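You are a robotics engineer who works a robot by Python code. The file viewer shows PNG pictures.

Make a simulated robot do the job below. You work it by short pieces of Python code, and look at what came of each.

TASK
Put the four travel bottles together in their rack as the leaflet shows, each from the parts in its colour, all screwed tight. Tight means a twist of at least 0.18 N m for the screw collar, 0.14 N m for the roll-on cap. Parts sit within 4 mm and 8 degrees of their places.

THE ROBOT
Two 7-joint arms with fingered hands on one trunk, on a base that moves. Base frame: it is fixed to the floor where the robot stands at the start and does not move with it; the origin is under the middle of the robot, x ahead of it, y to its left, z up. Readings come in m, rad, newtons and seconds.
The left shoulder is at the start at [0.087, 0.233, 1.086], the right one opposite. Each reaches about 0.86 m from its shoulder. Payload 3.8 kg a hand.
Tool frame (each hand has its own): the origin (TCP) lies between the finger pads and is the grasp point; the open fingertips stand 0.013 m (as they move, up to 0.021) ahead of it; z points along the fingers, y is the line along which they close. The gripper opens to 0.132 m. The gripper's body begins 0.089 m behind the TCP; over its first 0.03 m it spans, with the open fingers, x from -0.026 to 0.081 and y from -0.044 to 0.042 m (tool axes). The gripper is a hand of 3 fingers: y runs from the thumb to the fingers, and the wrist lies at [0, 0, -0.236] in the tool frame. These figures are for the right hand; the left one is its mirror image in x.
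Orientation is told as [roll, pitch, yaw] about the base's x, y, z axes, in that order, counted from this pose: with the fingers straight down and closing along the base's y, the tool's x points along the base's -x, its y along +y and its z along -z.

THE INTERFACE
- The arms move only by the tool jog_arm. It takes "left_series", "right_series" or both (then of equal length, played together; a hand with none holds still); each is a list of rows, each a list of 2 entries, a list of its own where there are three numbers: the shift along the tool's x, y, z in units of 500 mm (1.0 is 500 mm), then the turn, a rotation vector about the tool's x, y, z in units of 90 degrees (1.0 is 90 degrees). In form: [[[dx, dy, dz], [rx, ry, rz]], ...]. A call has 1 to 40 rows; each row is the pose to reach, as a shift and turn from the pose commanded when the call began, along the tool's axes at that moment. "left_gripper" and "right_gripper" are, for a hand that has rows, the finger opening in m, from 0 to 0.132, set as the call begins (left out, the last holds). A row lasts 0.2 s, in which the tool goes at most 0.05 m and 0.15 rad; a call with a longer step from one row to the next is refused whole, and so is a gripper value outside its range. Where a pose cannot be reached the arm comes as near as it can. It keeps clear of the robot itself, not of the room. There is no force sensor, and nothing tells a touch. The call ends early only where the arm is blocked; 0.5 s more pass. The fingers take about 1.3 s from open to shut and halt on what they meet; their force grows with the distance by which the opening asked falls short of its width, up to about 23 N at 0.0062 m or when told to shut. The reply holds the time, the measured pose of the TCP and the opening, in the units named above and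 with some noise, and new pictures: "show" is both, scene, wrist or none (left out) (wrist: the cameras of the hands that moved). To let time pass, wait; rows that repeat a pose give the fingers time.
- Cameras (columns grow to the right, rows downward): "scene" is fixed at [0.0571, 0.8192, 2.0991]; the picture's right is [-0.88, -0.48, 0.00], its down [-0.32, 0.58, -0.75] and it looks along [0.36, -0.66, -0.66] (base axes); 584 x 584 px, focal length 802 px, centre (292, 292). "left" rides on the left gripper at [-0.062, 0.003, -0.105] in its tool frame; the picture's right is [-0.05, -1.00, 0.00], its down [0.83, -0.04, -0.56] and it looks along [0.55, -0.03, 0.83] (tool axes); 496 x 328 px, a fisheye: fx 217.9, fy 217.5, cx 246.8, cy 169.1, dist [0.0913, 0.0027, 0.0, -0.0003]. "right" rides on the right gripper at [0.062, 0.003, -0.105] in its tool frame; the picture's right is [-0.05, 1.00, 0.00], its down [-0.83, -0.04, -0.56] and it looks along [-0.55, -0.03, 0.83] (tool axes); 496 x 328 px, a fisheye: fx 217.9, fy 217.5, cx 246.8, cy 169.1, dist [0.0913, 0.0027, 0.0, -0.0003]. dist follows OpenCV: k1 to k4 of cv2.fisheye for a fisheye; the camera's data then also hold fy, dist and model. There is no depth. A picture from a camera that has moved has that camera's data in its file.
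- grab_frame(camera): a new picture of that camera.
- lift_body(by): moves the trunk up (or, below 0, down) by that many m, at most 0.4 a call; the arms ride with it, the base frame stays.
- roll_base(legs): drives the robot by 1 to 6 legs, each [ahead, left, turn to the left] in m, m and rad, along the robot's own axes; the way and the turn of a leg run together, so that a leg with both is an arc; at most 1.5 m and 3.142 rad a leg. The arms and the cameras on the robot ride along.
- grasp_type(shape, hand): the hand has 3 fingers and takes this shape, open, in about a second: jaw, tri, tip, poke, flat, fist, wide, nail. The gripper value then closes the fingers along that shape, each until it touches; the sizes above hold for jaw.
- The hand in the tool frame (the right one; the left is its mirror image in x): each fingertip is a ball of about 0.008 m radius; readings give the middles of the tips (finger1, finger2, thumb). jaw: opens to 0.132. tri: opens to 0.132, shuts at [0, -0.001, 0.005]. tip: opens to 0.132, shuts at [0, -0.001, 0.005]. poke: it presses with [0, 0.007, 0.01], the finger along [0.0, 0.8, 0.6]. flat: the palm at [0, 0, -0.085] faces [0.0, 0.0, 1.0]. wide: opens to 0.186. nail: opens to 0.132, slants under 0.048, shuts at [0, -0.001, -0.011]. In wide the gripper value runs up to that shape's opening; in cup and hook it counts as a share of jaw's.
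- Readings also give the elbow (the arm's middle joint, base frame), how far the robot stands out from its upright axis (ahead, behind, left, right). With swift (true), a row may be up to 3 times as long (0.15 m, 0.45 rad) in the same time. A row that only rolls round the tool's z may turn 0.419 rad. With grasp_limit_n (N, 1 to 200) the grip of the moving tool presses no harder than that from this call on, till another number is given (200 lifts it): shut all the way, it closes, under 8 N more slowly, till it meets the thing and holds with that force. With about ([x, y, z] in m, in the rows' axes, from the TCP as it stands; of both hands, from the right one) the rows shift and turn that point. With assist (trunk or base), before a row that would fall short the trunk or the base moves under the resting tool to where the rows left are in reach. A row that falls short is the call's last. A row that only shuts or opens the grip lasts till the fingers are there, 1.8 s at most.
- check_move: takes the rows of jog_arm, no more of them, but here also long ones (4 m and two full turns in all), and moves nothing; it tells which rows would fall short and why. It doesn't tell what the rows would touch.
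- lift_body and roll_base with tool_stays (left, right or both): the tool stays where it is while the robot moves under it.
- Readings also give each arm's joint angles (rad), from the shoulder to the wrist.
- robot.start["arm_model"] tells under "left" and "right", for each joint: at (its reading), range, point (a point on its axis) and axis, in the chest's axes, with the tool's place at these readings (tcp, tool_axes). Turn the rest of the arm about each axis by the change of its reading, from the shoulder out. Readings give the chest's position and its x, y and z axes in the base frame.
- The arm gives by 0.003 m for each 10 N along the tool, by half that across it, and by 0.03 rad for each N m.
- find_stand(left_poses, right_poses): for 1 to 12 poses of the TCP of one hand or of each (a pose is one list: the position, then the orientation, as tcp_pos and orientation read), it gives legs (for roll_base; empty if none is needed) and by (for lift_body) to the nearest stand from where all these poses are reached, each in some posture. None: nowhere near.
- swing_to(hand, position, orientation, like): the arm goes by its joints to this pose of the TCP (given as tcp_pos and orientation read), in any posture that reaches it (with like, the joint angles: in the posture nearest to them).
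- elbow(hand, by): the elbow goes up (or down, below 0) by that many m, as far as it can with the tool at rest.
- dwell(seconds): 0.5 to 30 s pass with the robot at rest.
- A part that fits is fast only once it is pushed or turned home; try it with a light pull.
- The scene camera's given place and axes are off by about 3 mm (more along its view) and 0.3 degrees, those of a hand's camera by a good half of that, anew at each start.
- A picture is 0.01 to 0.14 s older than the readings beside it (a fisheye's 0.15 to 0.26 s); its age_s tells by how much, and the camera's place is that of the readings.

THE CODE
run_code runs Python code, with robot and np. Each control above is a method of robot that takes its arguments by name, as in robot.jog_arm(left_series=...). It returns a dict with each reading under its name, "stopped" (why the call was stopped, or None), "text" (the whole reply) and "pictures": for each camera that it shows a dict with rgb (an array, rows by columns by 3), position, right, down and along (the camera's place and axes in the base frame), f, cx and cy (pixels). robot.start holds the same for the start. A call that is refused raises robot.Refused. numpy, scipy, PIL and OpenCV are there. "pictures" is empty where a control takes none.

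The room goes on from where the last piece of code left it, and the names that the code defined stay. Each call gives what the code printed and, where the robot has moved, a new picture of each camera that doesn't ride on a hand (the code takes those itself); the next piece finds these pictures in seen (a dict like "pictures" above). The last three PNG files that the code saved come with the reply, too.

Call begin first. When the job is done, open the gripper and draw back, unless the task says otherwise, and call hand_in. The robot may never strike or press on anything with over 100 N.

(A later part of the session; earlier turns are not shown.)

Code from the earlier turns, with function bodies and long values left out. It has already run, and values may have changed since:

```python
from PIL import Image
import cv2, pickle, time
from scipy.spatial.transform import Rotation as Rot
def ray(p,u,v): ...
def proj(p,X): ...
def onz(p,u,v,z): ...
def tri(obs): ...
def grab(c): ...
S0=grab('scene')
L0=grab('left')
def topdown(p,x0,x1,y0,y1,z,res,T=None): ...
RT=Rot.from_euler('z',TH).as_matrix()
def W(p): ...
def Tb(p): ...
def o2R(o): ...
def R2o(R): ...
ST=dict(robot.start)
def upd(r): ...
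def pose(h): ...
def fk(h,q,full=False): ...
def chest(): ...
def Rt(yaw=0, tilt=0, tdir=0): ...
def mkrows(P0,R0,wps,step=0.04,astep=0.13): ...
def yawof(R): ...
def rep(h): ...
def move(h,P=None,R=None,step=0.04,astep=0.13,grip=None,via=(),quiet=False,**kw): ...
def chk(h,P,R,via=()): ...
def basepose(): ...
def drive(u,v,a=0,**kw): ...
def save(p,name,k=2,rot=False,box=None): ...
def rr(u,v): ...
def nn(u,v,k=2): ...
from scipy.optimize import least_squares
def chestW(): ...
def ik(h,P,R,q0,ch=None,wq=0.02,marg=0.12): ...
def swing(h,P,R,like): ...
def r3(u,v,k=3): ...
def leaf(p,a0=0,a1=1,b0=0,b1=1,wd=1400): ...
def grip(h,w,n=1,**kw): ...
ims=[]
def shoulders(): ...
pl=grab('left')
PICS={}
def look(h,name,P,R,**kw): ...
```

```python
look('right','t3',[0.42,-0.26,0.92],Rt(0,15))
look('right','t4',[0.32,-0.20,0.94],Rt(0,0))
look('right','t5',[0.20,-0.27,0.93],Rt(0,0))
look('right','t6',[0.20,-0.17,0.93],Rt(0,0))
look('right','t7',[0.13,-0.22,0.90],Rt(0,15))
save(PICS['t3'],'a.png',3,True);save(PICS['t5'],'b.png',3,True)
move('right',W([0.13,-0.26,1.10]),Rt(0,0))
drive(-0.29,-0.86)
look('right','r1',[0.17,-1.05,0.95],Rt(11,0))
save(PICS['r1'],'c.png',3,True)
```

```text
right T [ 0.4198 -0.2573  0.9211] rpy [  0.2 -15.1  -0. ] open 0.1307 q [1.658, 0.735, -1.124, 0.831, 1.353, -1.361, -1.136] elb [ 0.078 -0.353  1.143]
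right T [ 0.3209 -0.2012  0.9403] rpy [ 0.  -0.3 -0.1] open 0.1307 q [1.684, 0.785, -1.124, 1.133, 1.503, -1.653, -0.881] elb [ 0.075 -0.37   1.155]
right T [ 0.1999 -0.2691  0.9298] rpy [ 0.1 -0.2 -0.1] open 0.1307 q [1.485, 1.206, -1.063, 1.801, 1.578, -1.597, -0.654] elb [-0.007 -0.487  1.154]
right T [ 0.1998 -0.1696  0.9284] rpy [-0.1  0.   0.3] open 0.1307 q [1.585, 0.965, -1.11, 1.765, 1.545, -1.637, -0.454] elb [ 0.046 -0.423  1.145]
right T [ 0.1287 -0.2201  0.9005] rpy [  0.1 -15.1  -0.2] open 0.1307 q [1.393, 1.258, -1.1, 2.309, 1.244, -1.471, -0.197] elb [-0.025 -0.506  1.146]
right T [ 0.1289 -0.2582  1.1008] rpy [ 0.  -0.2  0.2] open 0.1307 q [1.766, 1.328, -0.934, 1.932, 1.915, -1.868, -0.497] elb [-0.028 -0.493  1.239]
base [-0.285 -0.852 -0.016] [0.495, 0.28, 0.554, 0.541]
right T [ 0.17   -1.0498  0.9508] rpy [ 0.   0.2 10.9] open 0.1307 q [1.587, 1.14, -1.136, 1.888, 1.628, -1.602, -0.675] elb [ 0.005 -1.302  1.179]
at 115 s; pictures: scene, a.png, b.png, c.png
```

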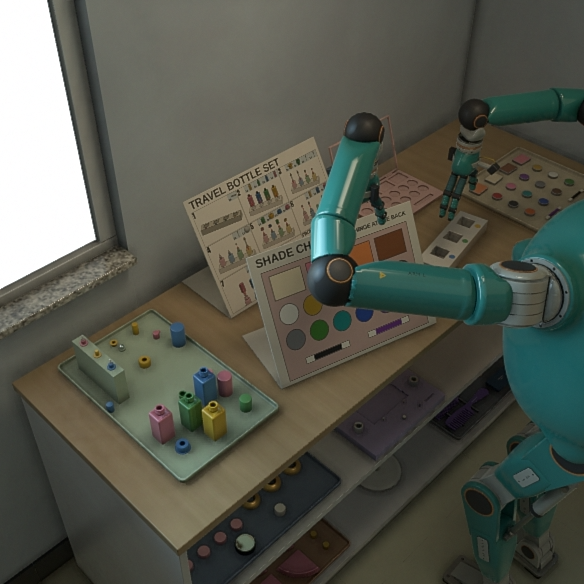

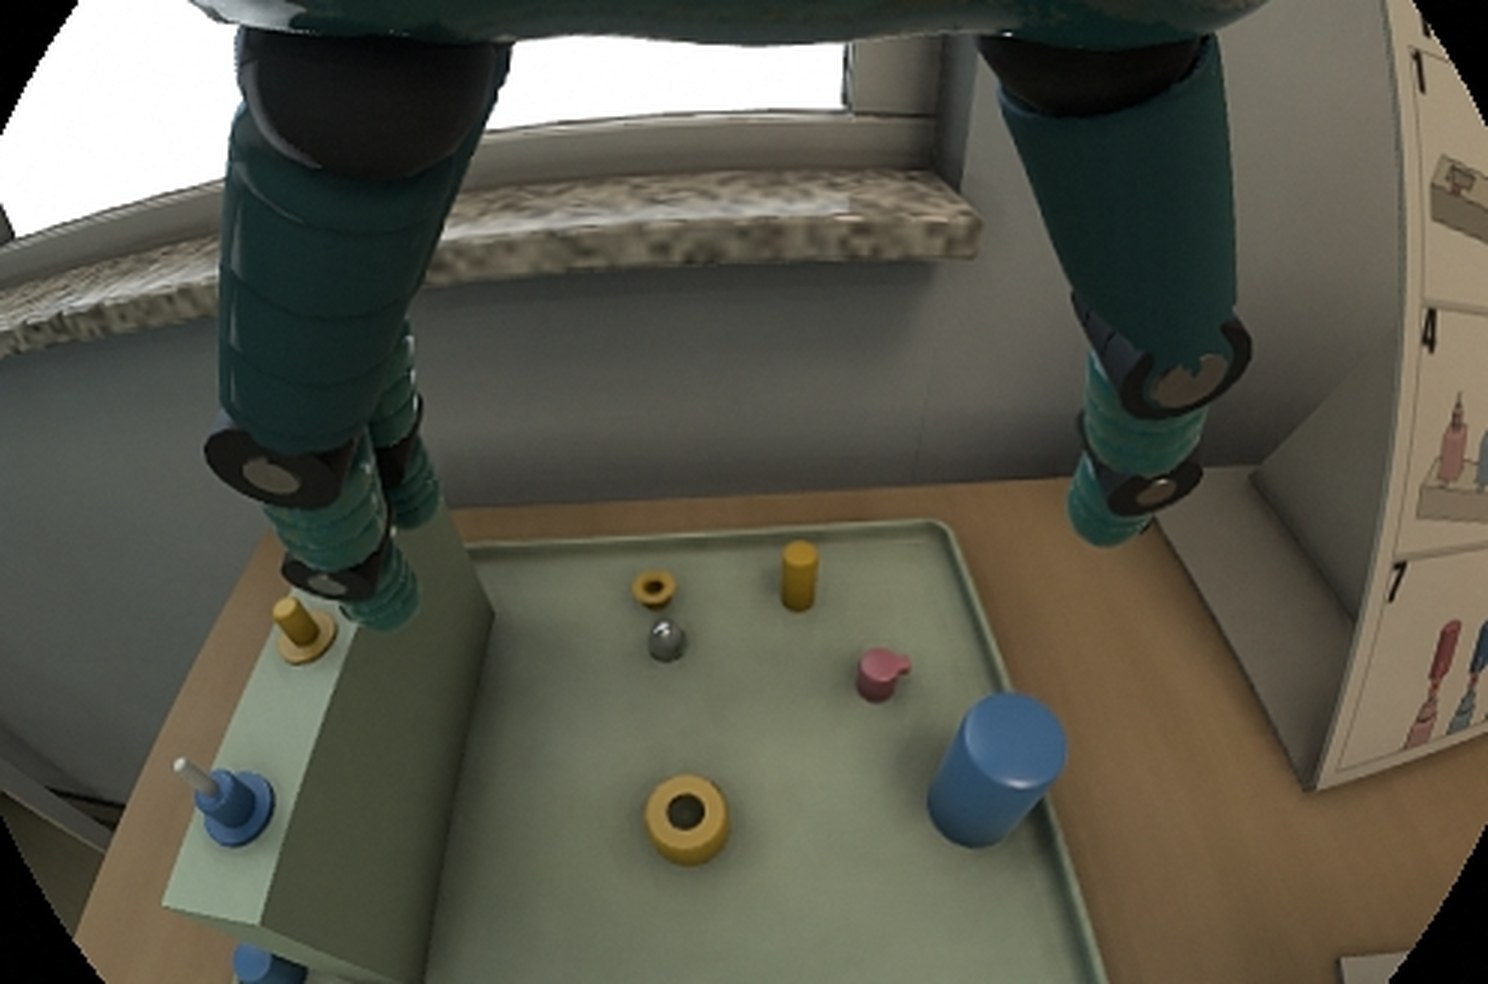

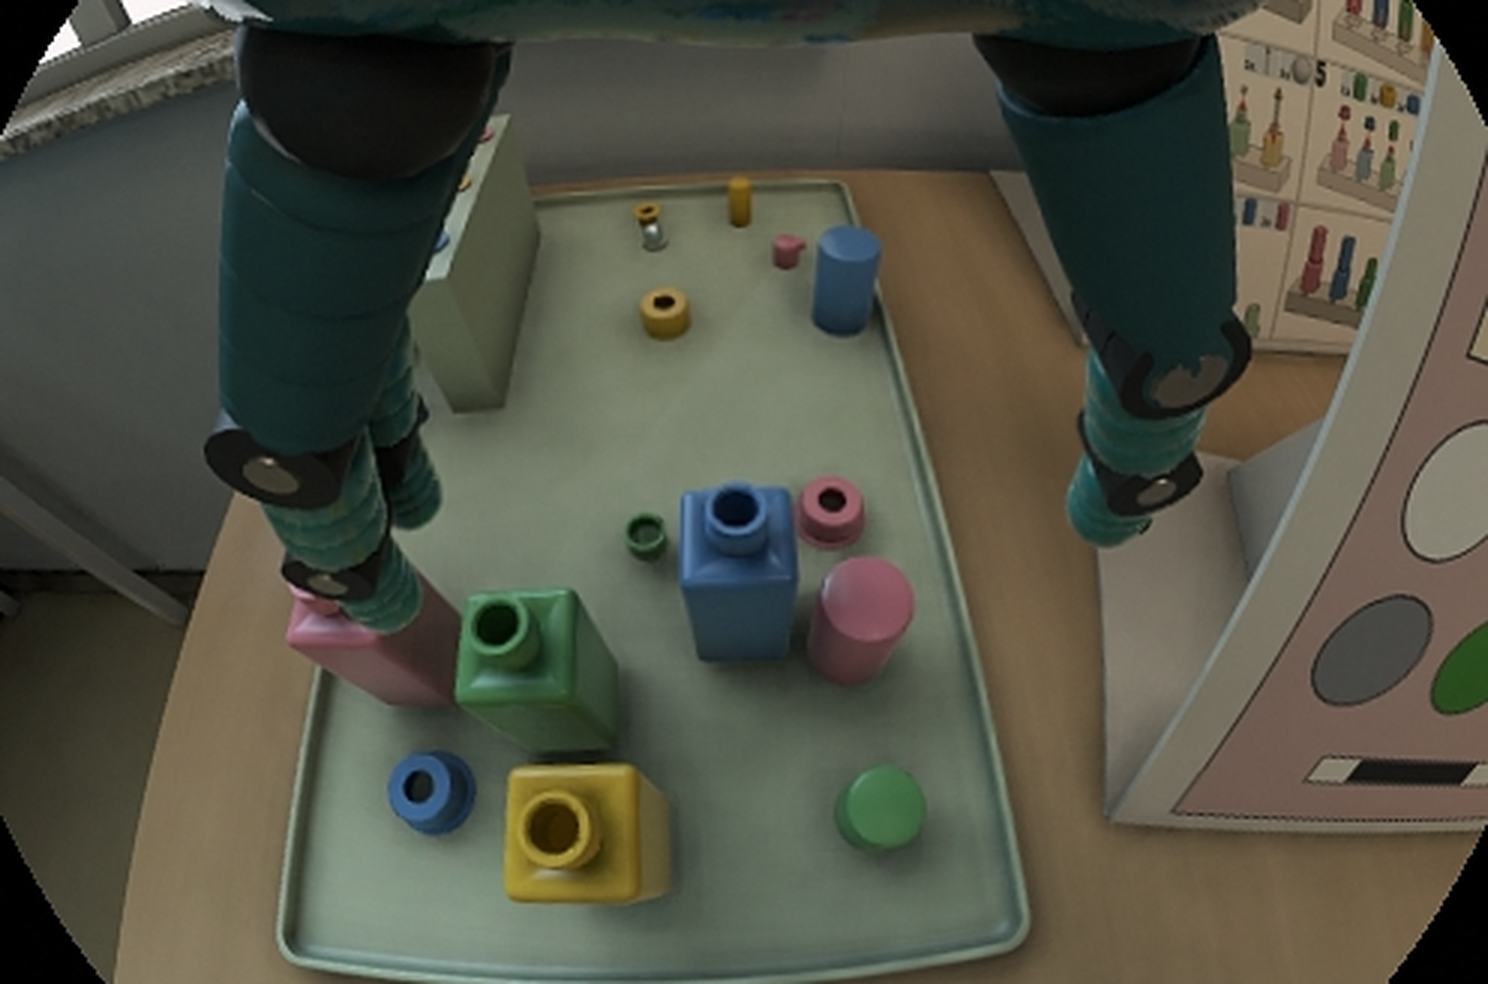

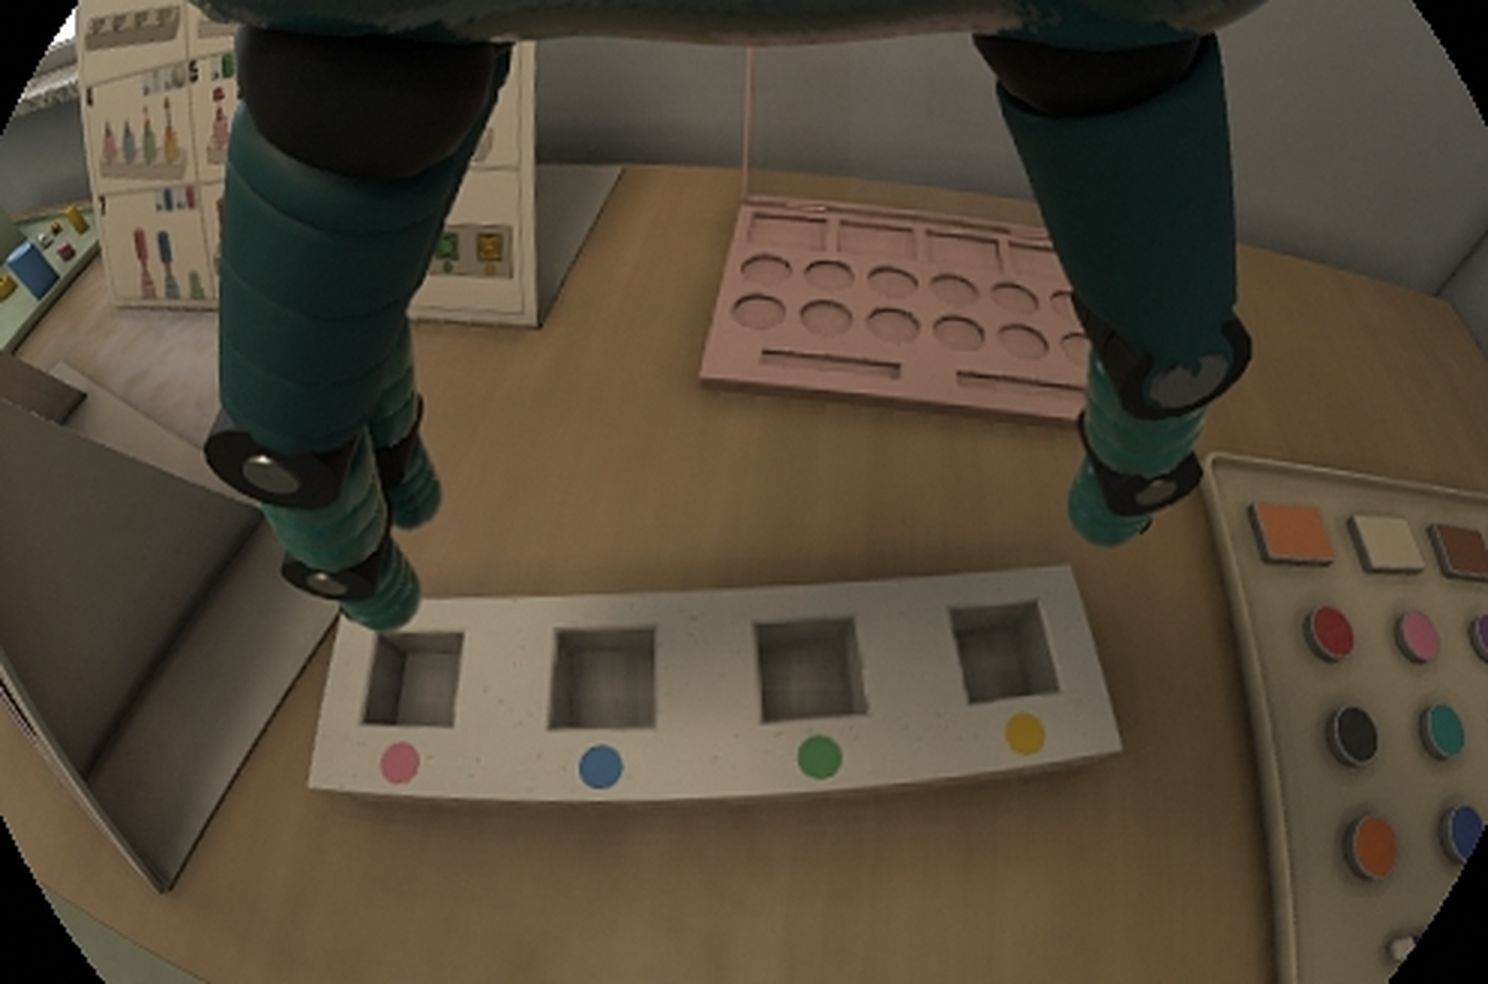

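```python
move('left',W([0.0,-0.58,1.10]),Rt(0,0))
views=[([0.17,-1.05,0.88],11,0,0),([0.15,-1.0,0.86],11,0,0),([0.18,-1.11,0.86],11,0,0),([0.13,-1.06,0.88],11,20,0),([0.17,-1.08,0.87],55,0,0),([0.15,-1.06,0.87],100,0,0),([0.15,-1.06,0.93],100,15,100),([0.16,-1.06,0.90],130,0,0),
([0.16,-1.06,0.89],30,15,90),([0.16,-1.06,0.89],-10,15,-90),([0.16,-1.04,0.87],-35,0,0),([0.16,-1.06,0.87],-80,0,0),([0.16,-1.06,0.93],-80,12,-80),([0.14,-1.06,0.88],-125,0,0),([0.12,-1.06,0.88],-170,0,0),([0.13,-1.06,0.95],-170,0,0),([0.13,-1.06,0.95],-60,0,0),([0.15,-1.06,0.95],11,0,0)]
for i,(P,y,t,td) in enumerate(views):
    look('right',f'c{i}',P,Rt(y,t,td),quiet=True)
rep('right')
Image.fromarray(np.vstack([np.hstack([PICS[f'c{i*3+j}']['rgb'][::-1,::-1] for j in range(3)]) for i in range(6)])).save('a.png')
```

```text
left T [ 0.0001 -0.5794  1.1001] rpy [ 0.  -0.1  0.3] open 0.1319 q [1.62, 1.723, -0.696, 2.358, -0.96, 1.782, -0.389] elb [-0.131 -0.326  1.255]
right T [ 0.1505 -1.0599  0.9495] rpy [ 0.1  0.  11. ] open 0.1307 q [1.555, 1.192, -1.112, 1.976, 1.628, -1.6, -0.644] elb [-0.008 -1.311  1.172]
at 154 s; pictures: scene, a.png
```

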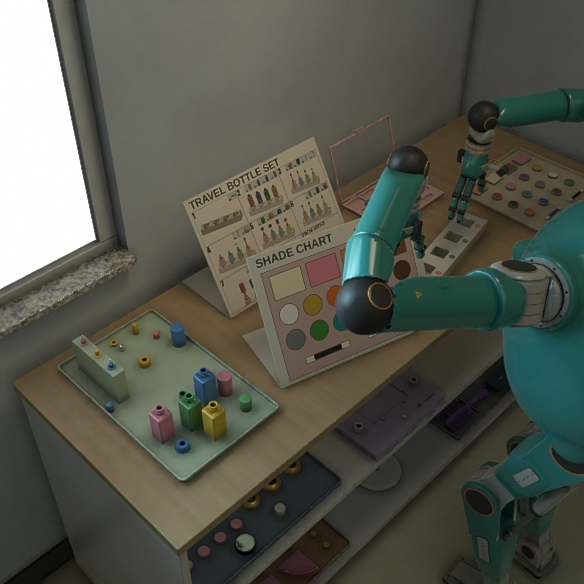

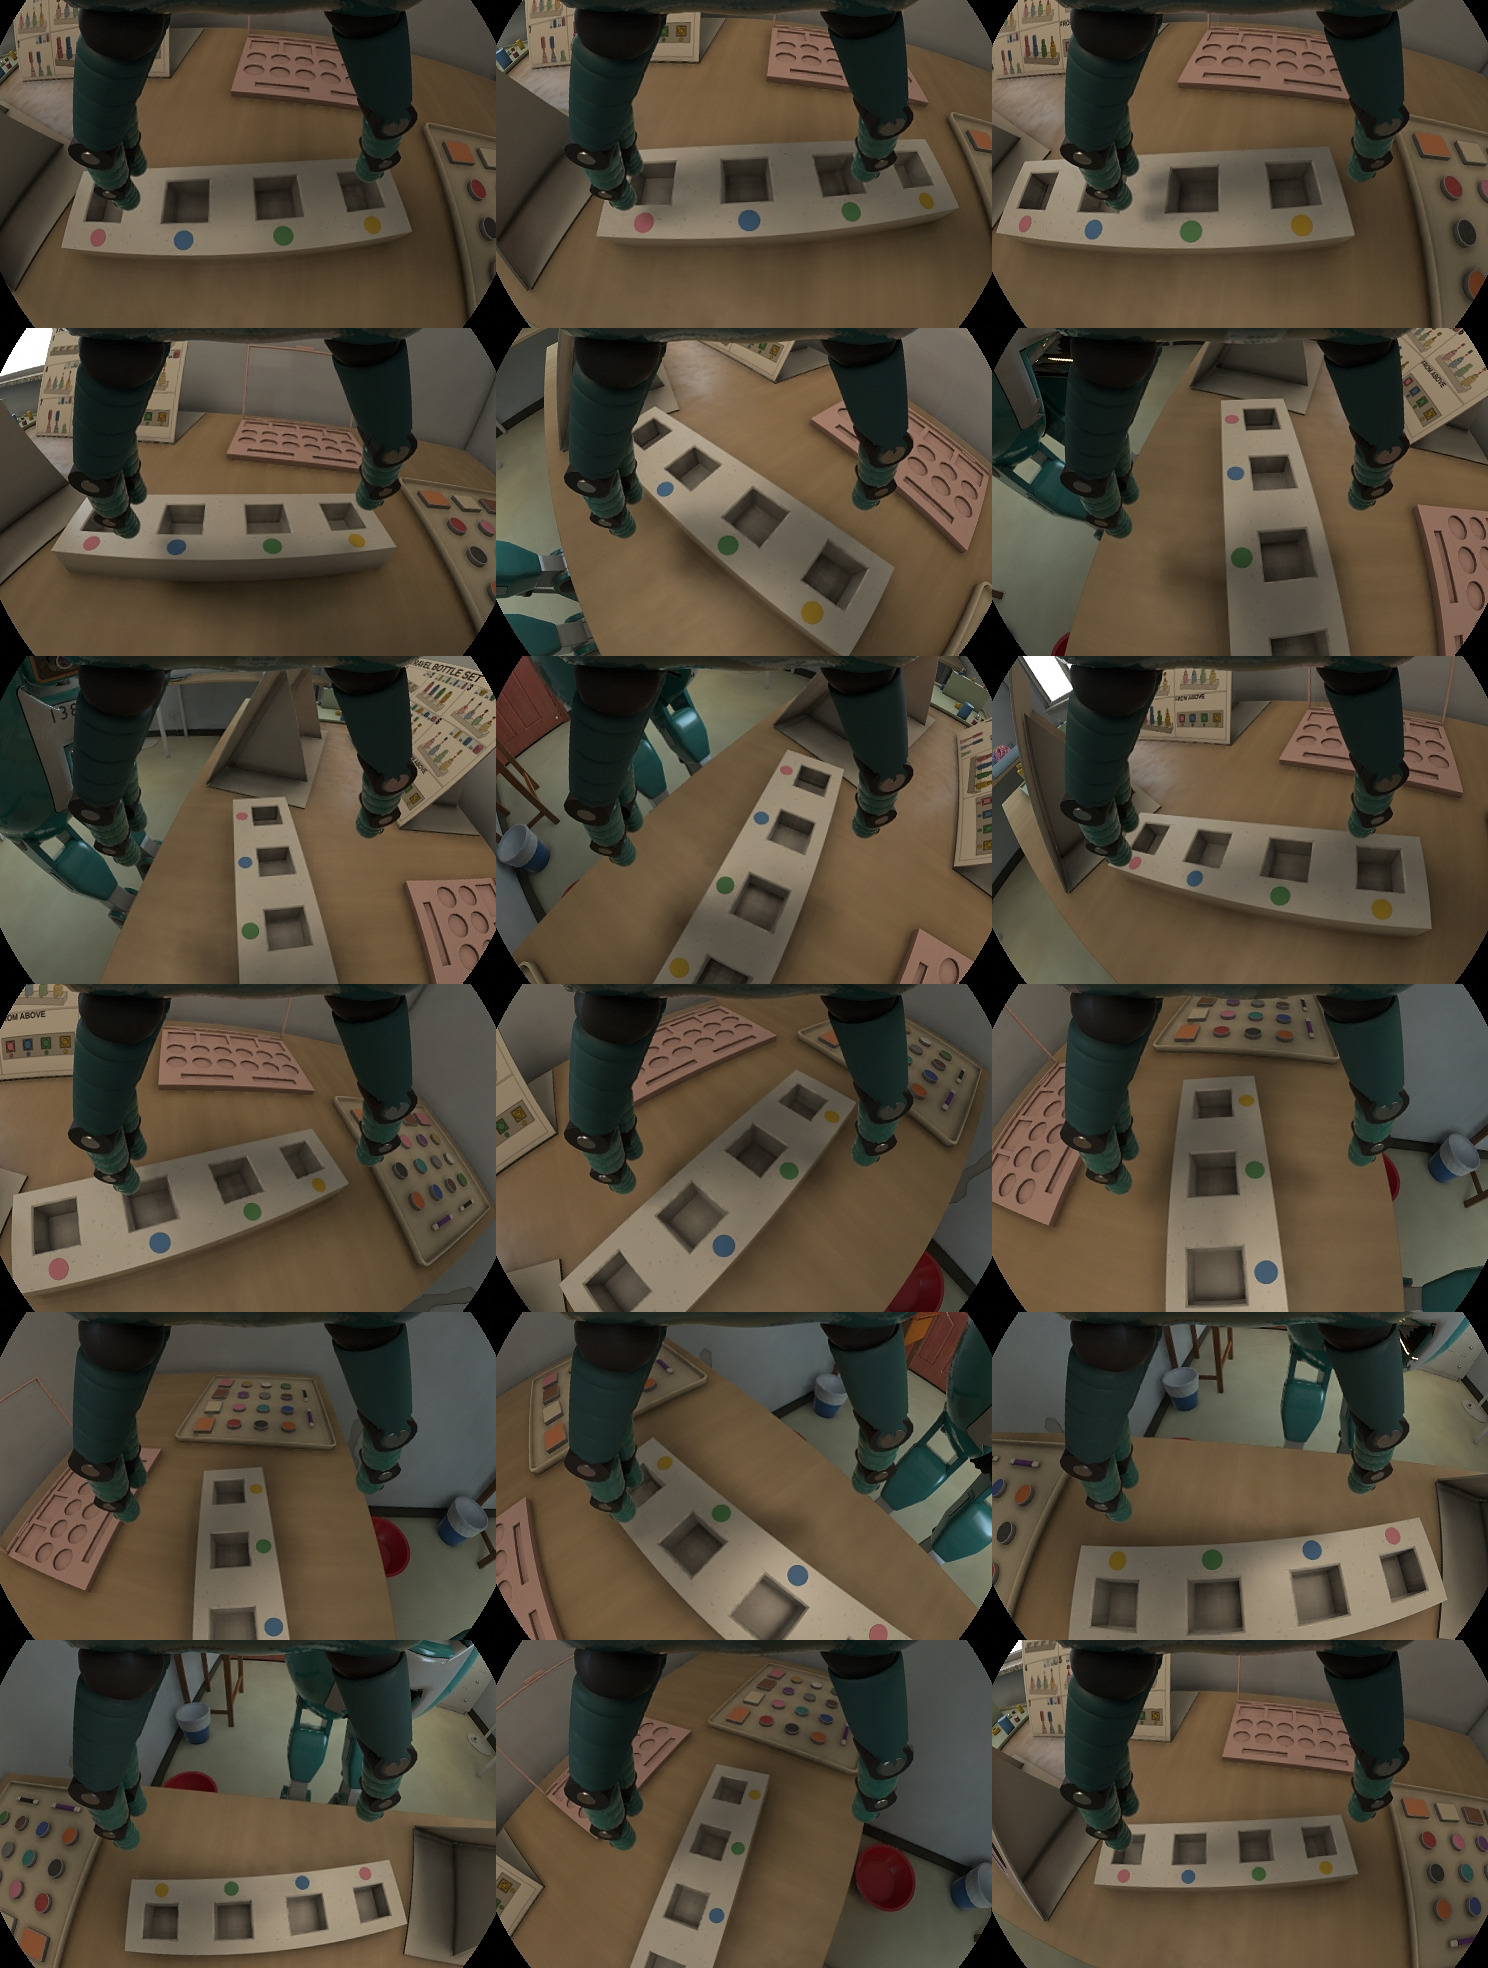

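```python
def patch(p,C,half,res,yaw=0):
    n=int(round(half/res));a=np.arange(-n,n+1)*res
    A,B=np.meshgrid(-a,-a,indexing='ij')
    P=np.stack([A,B,0*A],-1)@Rot.from_euler('z',yaw,degrees=True).as_matrix().T+C
    uv=proj(p,W(P)).astype(np.float32)
    return cv2.remap(p['rgb'],uv[...,0],uv[...,1],cv2.INTER_CUBIC),P,uv
DOT=np.array([[0.126,-0.9269,0.804],[0.1407,-1.0047,0.804],[0.1572,-1.0842,0.804],[0.1724,-1.163,0.804]])
def finddot(p,C,k):
    im,P,uv=patch(p,C,0.02,0.00025)
    c=uv[uv.shape[0]//2,uv.shape[1]//2]
    if not(15<c[0]<480 and 12<c[1]<316):return None
    f=cv2.GaussianBlur(im.astype(np.float32),(0,0),1.5)+1
    r,g,b=[f[...,i] for i in range(3)];s=r+g+b
    sc=[(r-g)/s,(b-r)/s,(g-r)/s,(g-b)/s][k]
    n=sc.shape[0]//2
    near=np.linalg.norm(P[...,:2]-C[:2],axis=-1)<0.011
    hi=np.percentile(sc[near],90);
    lo=np.percentile(sc,25 if k in(0,3) else 45)
    m=(sc>(hi+lo)/2).astype(np.uint8)
    nl,lab,st,ce=cv2.connectedComponentsWithStats(m)
    j=lab[n,n]
    if j==0:return None
    area=st[j,4]*0.00025**2;d=2*np.sqrt(area/np.pi)
    if not(0.012<d<0.017) or abs(st[j,2]-st[j,3])>8:return None
    X=P[lab==j].mean(0)
    return proj(p,W(X)),X,d
for it in range(2):
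    OBS=[]
    for n in ['r1']+[f'c{i}' for i in range(18)]:
        for k in range(4):
            o=finddot(PICS[n],DOT[k],k)
            if o:OBS.append((n,k,o[0],o[1],o[2]))
    for k in range(4):
        X,e=tri([(PICS[o[0]],*o[2]) for o in OBS if o[1]==k]);DOT[k]=Tb(X);print(k,len(e),DOT[k],np.mean(e),np.mean([o[4] for o in OBS if o[1]==k]))
def corr(p,d):
    q=dict(p);M=np.stack([p['right'],p['down'],p['along']],1)
    U,_,Vt=np.linalg.svd(M);M=U@Vt
    q['position']=p['position']+M@d[:3];M=M@Rot.from_rotvec(d[3:6]).as_matrix()
    q['right'],q['down'],q['along']=M.T
    if len(d)>6:q['cx']=p['cx']+d[6];q['cy']=p['cy']+d[7]
    return q
def resid(x):
    d=x[:6];X=x[6:].reshape(4,3)
    return np.concatenate([proj(corr(PICS[n],d),W(X[k]))-uv for n,k,uv,_,_ in OBS]+[d[:3]/0.003*0.3,d[3:]/0.005*0.3])
s=least_squares(resid,np.r_[np.zeros(6),DOT.ravel()],loss='soft_l1',f_scale=0.5,x_scale=0.001)
print(s.x[:6],s.x[6:].reshape(4,3),np.std(s.fun),np.std(resid(np.r_[np.zeros(6),DOT.ravel()])))
J=s.jac;print(np.sqrt(np.diag(np.linalg.inv(J.T@J)))[:9]*np.std(s.fun)*1000)
for o,r in zip(OBS,s.fun.reshape(-1,2)):print(o[0],o[1],r.round(2),end='; ')
```

```text
0 3 [ 0.1209 -0.9284  0.8186] 0.0002 0.01657063677617081
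1 10 [ 0.1358 -1.0027  0.8163] 0.00103 0.01609333784262495
2 9 [ 0.1512 -1.0793  0.8159] 0.0008222222222222222 0.015979449039984713
3 15 [ 0.1667 -1.1554  0.8157] 0.00112 0.016255358442062214
0 13 [ 0.122  -0.9248  0.8147] 0.0012615384615384617 0.015188212696339213
1 19 [ 0.1366 -1.002   0.8157] 0.0014315789473684209 0.015021723801937626
2 19 [ 0.1518 -1.0787  0.8155] 0.0014105263157894738 0.015012336852168602
3 17 [ 0.1666 -1.1553  0.8157] 0.0012294117647058825 0.01521556395974358
[ 0.0017  0.0005  0.0009  0.0009 -0.0021 -0.0006] [[ 0.1219 -0.926   0.8161]
 [ 0.1367 -1.0022  0.8168]
 [ 0.1518 -1.0781  0.8167]
 [ 0.1668 -1.1539  0.8169]] 0.6298211237687107 0.9640261184330382
[0.5481 0.6192 0.8487 2.2664 2.8394 2.4346 0.4277 0.6692 1.1647]
r1 0 [-1.08  0.  ]; r1 1 [-1.16 -0.1 ]; r1 2 [-0.96  0.  ]; r1 3 [-0.58 -0.06]; c0 0 [-0.06  0.2 ]; c0 1 [0.06 0.12]; c0 2 [0.02 0.17]; c0 3 [0.31 0.08]; c1 0 [ 0.12 -0.02]; c1 1 [ 0.11 -0.14]; c1 2 [ 0.21 -0.15]; c1 3 [ 0.36 -0.18]; c2 0 [0.35 0.32]; c2 1 [0.46 0.17]; c2 2 [-0.17  0.12]; c2 3 [-0.32  0.09]; c3 0 [0.01 0.58]; c3 1 [0.02 0.94]; c3 2 [0.11 0.93]; c3 3 [0.3  0.86]; c4 1 [-0.38 -0.68]; c4 2 [-0.47 -0.54]; c4 3 [-0.08 -0.03]; c5 0 [ 1.43 -0.2 ]; c5 1 [1.82 0.41]; c5 2 [1.97 0.82]; c6 0 [0.17 0.3 ]; c6 1 [0.29 0.56]; c6 2 [0.09 0.51]; c7 0 [ 0.12 -0.84]; c7 1 [-0.   -0.29]; c7 2 [-0.5  -0.05]; c7 3 [-0.91  0.25]; c8 0 [-1.17 -1.2 ]; c8 1 [-1.22 -1.55]; c8 2 [-1.39 -1.83]; c8 3 [-0.63 -1.92]; c9 0 [ 0.49 -0.39]; c9 1 [ 0.14 -0.44]; c9 2 [-0.15 -0.33]; c9 3 [-0.13 -0.23]; c10 1 [-0.57  0.32]; c10 2 [-0.65  0.49]; c10 3 [-0.59  0.48]; c11 1 [0.47 0.02]; c11 2 [ 0.36 -0.07]; c11 3 [ 0.15 -0.07]; c12 1 [ 1.26 -0.19]; c12 2 [1.43 0.02]; c12 3 [1.41 0.19]; c13 1 [ 0.66 -1.47]; c13 2 [ 0.73 -1.08]; c13 3 [ 0.52 -0.59]; c14 0 [-0.37 -0.48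]; c14 1 [-0.67  0.21]; c14 2 [-0.47  0.32]; c14 3 [0.13 0.68]; c15 0 [0.2  0.08]; c15 1 [-0.17  0.58]; c15 2 [-0.45  0.45]; c15 3 [-0.51  0.46]; c16 1 [-0.51  0.17]; c16 2 [-0.18 -0.03]; c16 3 [ 0.01 -0.17]; c17 0 [-0.   -0.13]; c17 1 [ 0.31 -0.18]; c17 2 [ 0.63 -0.21]; c17 3 [ 1.05 -0.25];
at 154 s; pictures: none, as the robot has not moved
```

```python
def H(P,R):
    T=np.eye(4);T[:3,:3]=R;T[:3,3]=P;return T
def Hd(d): return H(d[:3],Rot.from_rotvec(d[3:6]).as_matrix())
def dH(T): return np.r_[T[:3,3],Rot.from_matrix(T[:3,:3]).as_rotvec()]
def camH(p):
    M=np.stack([p['right'],p['down'],p['along']],1);U,_,Vt=np.linalg.svd(M);return H(p['position'],U@Vt)
def withH(p,T):
    q=dict(p);q['position']=T[:3,3].copy();q['right'],q['down'],q['along']=T[:3,:3].T;return q
inv=np.linalg.inv
mm=np.array([dH(inv(H(*PICS[f'c{i}']['tcp']))@camH(PICS[f'c{i}'])) for i in range(18)]);print('mount',mm.mean(0),mm.std(0))
MOUNT={'right':Hd(mm.mean(0))}
chain=[H(*PICS['c0']['tcp'])]
for i in range(1,18):
    P,y,t,td=views[i]
    chain.append(chain[-1]@inv(H(*PICS[f'c{i-1}']['tcp']))@H(W(P),Rt(y,t,td)))
E=np.array([dH(inv(chain[i])@H(*PICS[f'c{i}']['tcp'])) for i in range(18)])
def fit0(x): return np.concatenate([dH(inv(Hd(x)@chain[i])@H(*PICS[f'c{i}']['tcp']))*[1,1,1,.2,.2,.2] for i in range(18)])
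s0=least_squares(fit0,np.zeros(6));print((s0.fun.reshape(-1,6)/[1,1,1,.2,.2,.2]*1000).round(1))
O2=[o for o in OBS if o[0]!='r1']
for w in[0,0.25,0.5,0.75,1]:
    def res2(x):
        out=[]
        for n,k,uv,_,_ in O2:
            i=int(n[1:]);Tc=Hd(s0.x)@chain[i];Tm=H(*PICS[n]['tcp']);T=Tc@Hd(w*dH(inv(Tc)@Tm))
            out.append(proj(withH(PICS[n],T@MOUNT['right']@Hd(x[:6])),W(x[6:].reshape(4,3)[k]))-uv)
        return np.concatenate(out+[x[:3]/0.003*0.3,x[3:6]/0.005*0.3])
    s2=least_squares(res2,s.x,x_scale=0.001);print(w,np.std(s2.fun),s2.x[:6])
```

```text
mount [ 0.0617  0.0034 -0.1052 -0.4517 -0.4771  1.5709] [0.001  0.001  0.0008 0.0018 0.0013 0.0011]
[[ 0.1 -1.5  1.   0.5  2.   3. ]
 [-1.1  1.1  0.1  1.5 -1.  -0.5]
 [ 0.5  0.4 -0.2  0.5 -4.  -5. ]
 [-1.9  0.7  0.8  1.  -0.6 -0.6]
 [-0.3  0.8 -0.1  2.2  1.4  2.2]
 [ 0.2  0.7 -0.6  1.6  3.5  3.1]
 [-0.3 -0.  -0.8  0.   3.3  1.5]
 [ 0.2  0.2 -0.7  2.   0.7 -0.1]
 [ 1.4 -0.3  0.4 -3.   3.2 -2.2]
 [-0.7  0.7  0.3 -0.4 -3.1  1.4]
 [ 0.2  0.5 -0.4  0.2  0.1 -2.8]
 [-0.4 -1.2  0.7  1.3  2.9 -4.5]
 [ 0.3  0.1 -0.8 -2.6 -4.6  0.5]
 [ 0.5  1.4 -0.   4.9 -3.4 -2.2]
 [-0.9 -0.3  0.6 -0.  -3.9  1.4]
 [-0.3  1.3 -0.8 -1.   0.1 -1.9]
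 [ 0.3 -0.5  0.2 -1.8  5.   3.4]
 [ 0.   0.1  0.7 -6.3 -0.1  3. ]]
0 0.4892383688360126 [ 0.0009  0.0003  0.0006  0.0018  0.003  -0.0001]
0.25 0.38440322752855005 [0.001  0.0001 0.0004 0.0009 0.0015 0.0015]
0.5 0.37711104212845975 [ 0.0012  0.      0.0001 -0.0001 -0.      0.0031]
0.75 0.4717285062003575 [ 0.0013 -0.0001 -0.0002 -0.0011 -0.0016  0.0047]
1 0.6232712601258258 [ 0.0014 -0.0002 -0.0005 -0.0021 -0.0032  0.0063]
at 154 s; pictures: none, as the robot has not moved
```

```python
for i in range(3):
    r=robot.dwell(seconds=0.5);g=robot.grab_frame(camera='right')
    print(r['right_tcp_pos'],r['right_orientation'],g['pictures']['right']['position'],g['pictures']['right']['along'],list(g.keys()))
for i in range(5):
    r=robot.jog_arm(right_series=[[[0,0,0],[0,0,0]]],show='wrist');g=robot.grab_frame(camera='right')
    print(r['right_tcp_pos'],r['right_orientation'],r['pictures']['right']['position'],g['pictures']['right']['position'],g['pictures']['right']['along'],[finddot(g['pictures']['right'],DOT[k],k)[0].round(2) for k in(1,2)])
```

```text
[0.4563, -0.8336, 0.9495] [-0.001, 0.0, -0.099] [ 0.3957 -0.8237  1.0559] [ 0.5485 -0.087  -0.8316] ['stopped', 'text', 'taken', 'pictures']
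[0.4563, -0.8336, 0.9495] [-0.001, 0.0, -0.099] [ 0.3957 -0.8237  1.0559] [ 0.5485 -0.087  -0.8316] ['stopped', 'text', 'taken', 'pictures']
[0.4563, -0.8335, 0.9495] [-0.001, 0.0, -0.099] [ 0.3957 -0.8237  1.0559] [ 0.5485 -0.0869 -0.8316] ['stopped', 'text', 'taken', 'pictures']
[0.4563, -0.8335, 0.9495] [-0.001, 0.0, -0.099] [ 0.3957 -0.8236  1.0559] [ 0.3957 -0.8236  1.0559] [ 0.5485 -0.0869 -0.8316] [array([299.25,  90.68]), array([228.63,  93.54])]
[0.4563, -0.8335, 0.9495] [-0.001, 0.0, -0.099] [ 0.3957 -0.8236  1.0559] [ 0.3957 -0.8236  1.0559] [ 0.5485 -0.0869 -0.8316] [array([299.25,  90.7 ]), array([228.64,  93.55])]
[0.4563, -0.8335, 0.9495] [0.001, 0.0, -0.099] [ 0.3957 -0.8236  1.0559] [ 0.3957 -0.8236  1.0559] [ 0.5485 -0.0869 -0.8316] [array([299.25,  90.68]), array([228.63,  93.57])]
[0.4563, -0.8335, 0.9495] [-0.001, 0.0, -0.099] [ 0.3957 -0.8236  1.0559] [ 0.3957 -0.8236  1.0559] [ 0.5485 -0.0869 -0.8316] [array([299.27,  90.68]), array([228.67,  93.58])]
[0.4563, -0.8335, 0.9495] [-0.001, 0.0, -0.099] [ 0.3957 -0.8236  1.0559] [ 0.3957 -0.8236  1.0559] [ 0.5485 -0.0869 -0.8316] [array([299.25,  90.68]), array([228.65,  93.54])]
at 157 s; pictures: scene
```

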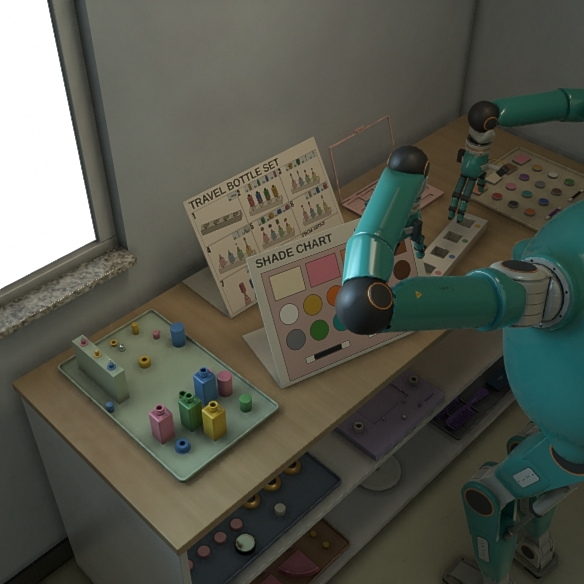

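```python
def blend(i,w1,w2):
    n=f'c{i}';Tc=Hd(s0.x)@chain[i];Tm=H(*PICS[n]['tcp']);Tk=camH(PICS[n])@inv(MOUNT['right'])
    return Tc@Hd(w1*dH(inv(Tc)@Tm)+w2*dH(inv(Tc)@Tk))
def res3(x):
    w1=np.repeat(x[18:20],3);w2=np.repeat(x[20:22],3)
    Ts={f'c{i}':blend(i,w1,w2)@MOUNT['right']@Hd(x[:6]) for i in range(18)}
    out=[proj(withH(PICS[n],Ts[n]),W(x[6:18].reshape(4,3)[k]))-uv for n,k,uv,_,_ in O2]
    return np.concatenate(out+[x[:3]/0.003*0.3,x[3:6]/0.005*0.3])
s3=least_squares(res3,np.r_[s.x,.3,.3,.3,.3],x_scale=np.r_[[0.001]*18,[0.1]*4]);print(np.std(s3.fun),s3.x[:6],s3.x[6:18].reshape(4,3),s3.x[18:])
J=s3.jac;print(np.sqrt(np.diag(np.linalg.inv(J.T@J)))*np.std(s3.fun)*1000)
DOT=s3.x[6:18].reshape(4,3);ZR=DOT[:,2].mean()
d=DOT[0]-DOT[3];RYAW=np.degrees(np.arctan2(-d[0],d[1]));print(RYAW,np.linalg.norm(d)/3,ZR)
ims=[]
for i in[0,14]:
    q=withH(PICS[f'c{i}'],blend(i,np.repeat(s3.x[18:20],3),np.repeat(s3.x[20:22],3))@MOUNT['right']@Hd(s3.x[:6]))
    im,P,uv=patch(q,np.r_[DOT.mean(0)[:2],ZR],0.17,0.00025,RYAW);ims.append(im[360:800])
Image.fromarray(np.vstack(ims)).save('a.png')
```

```text
0.31193739534119064 [ 0.0014  0.0002  0.0001 -0.0001 -0.001   0.002 ] [[ 0.1214 -0.9254  0.8159]
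 [ 0.1364 -1.0021  0.816 ]
 [ 0.1514 -1.0786  0.816 ]
 [ 0.1664 -1.155   0.8161]] [0.3329 0.6585 0.2581 0.0934]
[  0.2194   0.2392   0.3058   1.0145   1.1989   1.0433   0.1934   0.2746   0.3839   0.0982   0.1017   0.3333   0.0747   0.077    0.3329   0.1478   0.1696
   0.3722  34.3528 192.4574  43.9466 210.4197]
11.072700215928437 0.07800127524722067 0.8160031504961538
at 157 s; pictures: a.png
```

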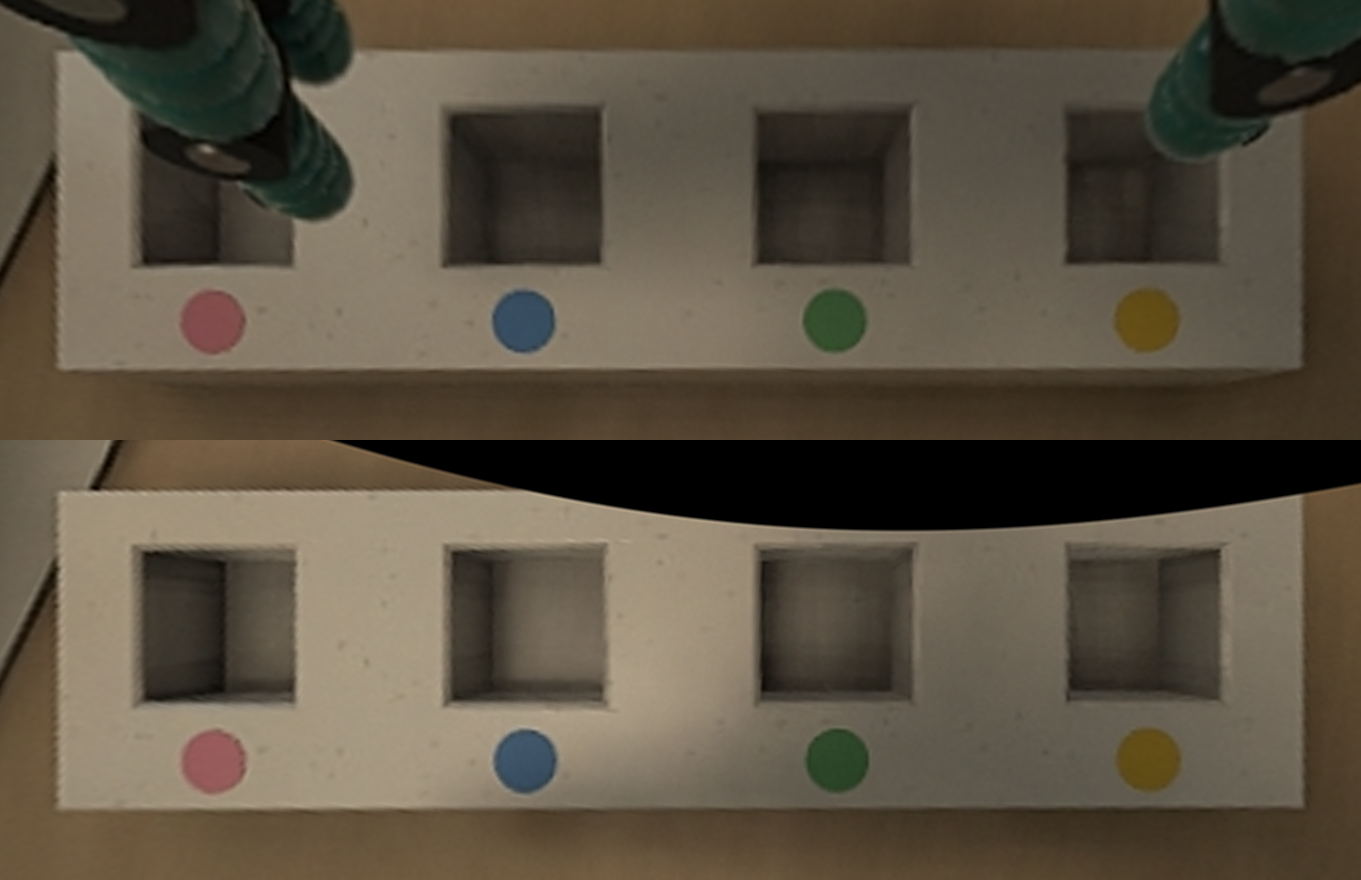

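```python
DELTA={'right':s3.x[:6].copy(),'left':np.zeros(6)}
_m=np.diag([-1.,1,1,1]);_M=_m@MOUNT['right']@np.diag([-1.,1,1,1])
print(_M, inv(H(np.array(robot.start['left_tcp_pos']),o2R(robot.start['left_orientation'])))@camH(L0))
MOUNT['left']=_M
RR=Rot.from_euler('z',RYAW,degrees=True).as_matrix()
RC=np.r_[DOT.mean(0)[:2],ZR]+RR@[0.034,0,0]     # centre of slot row, rack top
def slot(k): return RC+RR@[0,(1.5-k)*0.078,0]
print([slot(k) for k in range(4)])
CMD={};NC={}
def meas(h): return H(*pose(h))
def resetcmd(hs=('left','right')):
    for h in hs: CMD[h]=meas(h);NC[h]=1
resetcmd()
def fuse(h):
    NC[h]=min(NC[h]+1,6);CMD[h]=CMD[h]@Hd(dH(inv(CMD[h])@meas(h))/NC[h])
def jog(h,wps,step=0.04,astep=0.13,grip=None,free=True,hold=0,**kw):
    T0=CMD[h];rows=mkrows(T0[:3,3],T0[:3,:3],wps,step,astep);rows+=[rows[-1]]*hold
    a={h+'_series':rows}
    if grip is not None:a[h+'_gripper']=float(grip)
    r=upd(robot.jog_arm(**a,**kw))
    CMD[h]=H(*wps[-1]);e=dH(inv(CMD[h])@meas(h))
    if r.get('stopped') or 'short' in r['text']:
        print('!!',[l for l in r['text'].split('\n') if 'short' in l or 'stop' in l],e);resetcmd([h])
        raise RuntimeError('move stopped')
    if free:
        if np.linalg.norm(e[:3])>0.004 or np.linalg.norm(e[3:])>0.025:print('!! off',h,e)
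        else: fuse(h)
    return r
def move(h,P=None,R=None,via=(),quiet=False,**kw):
    T0=CMD[h];P=T0[:3,3].copy() if P is None else np.asarray(P,float);R=T0[:3,:3].copy() if R is None else R
    r=jog(h,list(via)+[(P,R)],**kw)
    if not quiet:rep(h)
    return r
def rel(h,d,**kw):   # table-frame shift
    return move(h,CMD[h][:3,3]+RT@np.asarray(d,float),**kw)
_drive=drive
def drive(u,v,a=0,**kw):
    r=_drive(u,v,a,**kw);resetcmd();return r
def lift(by):
    r=upd(robot.lift_body(by=by));resetcmd();return r
_swing=swing
def swing(h,P,R,like):
    r=_swing(h,P,R,like);resetcmd([h]);return r
def fixpic(p,h,Tm,Tc=None):
    Tk=camH(p)@inv(MOUNT[h])
    d=dH(inv(Tm)@Tk)*np.repeat([0.44,0.2],3)
    if Tc is not None: d=dH(inv(Tm)@Tk)*np.repeat([0.28,0.15],3)+dH(inv(Tm)@Tc)*np.repeat([0.36,0.25],3)
    T=Tm@Hd(d);q=withH(p,T@MOUNT[h]@Hd(DELTA[h]));q['T']=T;q['hand']=h;q['fixed']=True;return q
def snap(h,name=None,n=1,free=True):
    ps=[grab(h) for i in range(n)];p=ps[-1]
    if n>1:p['rgb']=np.mean([x['rgb'] for x in ps],0).round().astype(np.uint8)
    q=fixpic(p,h,meas(h),CMD[h] if free and NC[h]>1 else None)
    if name:PICS[name]=q
    return q
def look(h,name,P,R,**kw):
    move(h,W(P),R,hold=1,**kw);return snap(h,name)
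for n in list(PICS):
    if not PICS[n].get('fixed'):PICS[n]=fixpic(PICS[n],'right',H(*PICS[n]['tcp']))
pts={'Bpink':[('t1',508,646)],'Bgreen':[('t1',669,690),('t5',496,627)],'Bblue':[('t1',843,596),('t5',736,507)],'Byel':[('t1',729,838),('t5',552,829)],
'Cblue':[('t1',568,807),('t5',419,788)],'Cpink':[('t1',892,565),('t5',831,499)],'Cyel':[('t1',739,381),('t2',767,900),('t3',685,812),('t5',664,301)],
'capG':[('t1',942,811),('t5',887,807)],'Opink':[('t1',930,655),('t5',871,599)],'Oblue':[('t1',903,339),('t2',1041,833),('t3',1016,739),('t5',849,244)],
'house':[('t1',743,593),('t5',646,532)],'wiper':[('t1',714,287),('t2',722,698),('t3',653,586),('t5',647,211)],'ball':[('t1',721,312),('t2',735,747),('t3',666,638),('t5',652,233)],
'bulb':[('t1',798,266),('t2',851,672),('t3',800,554),('t5',740,182)],'Hpink':[('t1',843,324),('t2',922,769),('t3',880,664),('t5',787,243)],
'PblueTip':[('t1',540,312),('t2',391,892),('t3',181,764)],'PyelTip':[('t1',557,263),('t2',447,749),('t3',286,607)],'PpinkTip':[('t1',564,196),('t2',476,611)],
'standNL':[('t1',516,379),('t3',163,904)],'standNR':[('t1',571,378),('t3',262,924)],'standFR':[('t1',597,205),('t2',538,603)],'standbase':[('t1',603,475),('t5',503,406)]}
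PART={}
for k,v in pts.items():
    if len(v)>1:
        X,e=tri([(PICS[n],*r3(a,b)) for n,a,b in v]);PART[k]=Tb(X);print(k,PART[k],e)
save(PICS['t4'],'a.png',3,True);save(PICS['t6'],'b.png',3,True);save(PICS['t7'],'c.png',3,True)
```

```text
[[-0.0519  0.8304  0.5547 -0.0617]
 [-0.9986 -0.0428 -0.0295  0.0034]
 [-0.0008 -0.5555  0.8315 -0.1052]
 [ 0.      0.      0.      1.    ]] [[-0.0526  0.8308  0.554  -0.0617]
 [-0.9986 -0.0443 -0.0284  0.0026]
 [ 0.001  -0.5548  0.832  -0.1046]
 [ 0.      0.      0.      1.    ]]
[array([ 0.1548, -0.9189,  0.816 ]), array([ 0.1698, -0.9955,  0.816 ]), array([ 0.1848, -1.072 ,  0.816 ]), array([ 0.1997, -1.1486,  0.816 ])]
Bgreen [ 0.2009 -0.2013  0.8749] [0.0003, 0.0003]
Bblue [ 0.2339 -0.2668  0.8762] [0.0001, 0.0001]
Byel [ 0.1494 -0.2207  0.8783] [0.0002, 0.0002]
Cblue [ 0.1673 -0.1481  0.8   ] [0.0002, 0.0002]
Cpink [ 0.2807 -0.3082  0.8008] [0.0003, 0.0003]
Cyel [ 0.408  -0.2349  0.8029] [0.0007, 0.0002, 0.0004, 0.0008]
capG [ 0.1562 -0.3113  0.8092] [0.0005, 0.0005]
Opink [ 0.2231 -0.3117  0.8276] [0.0002, 0.0002]
Oblue [ 0.4086 -0.3314  0.8358] [0.0004, 0.0005, 0.0005, 0.0003]
house [ 0.2696 -0.2305  0.8003] [0.0002, 0.0002]
wiper [ 0.5074 -0.2207  0.7951] [0.0004, 0.0003, 0.0007, 0.0006]
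ball [ 0.4799 -0.2258  0.7961] [0.0009, 0.0003, 0.0006, 0.0003]
bulb [ 0.5033 -0.2803  0.8156] [0.0008, 0.0001, 0.0003, 0.001]
Hpink [ 0.4601 -0.3064  0.7994] [0.0008, 0.0006, 0.0007, 0.0005]
PblueTip [ 0.3782 -0.1371  0.8946] [0.0005, 0.0006, 0.0006]
PyelTip [ 0.4275 -0.1371  0.8855] [0.0004, 0.0008, 0.0004]
PpinkTip [ 0.4768 -0.1371  0.8958] [0.0017, 0.0017]
standNL [ 0.3532 -0.1242  0.8732] [0.0007, 0.0007]
standNR [ 0.3536 -0.1513  0.8717] [0.0004, 0.0004]
standFR [ 0.5017 -0.1499  0.8725] [0.0012, 0.0012]
standbase [ 0.3539 -0.1519  0.7866] [0.0001, 0.0001]
at 157 s; pictures: a.png, b.png, c.png
```

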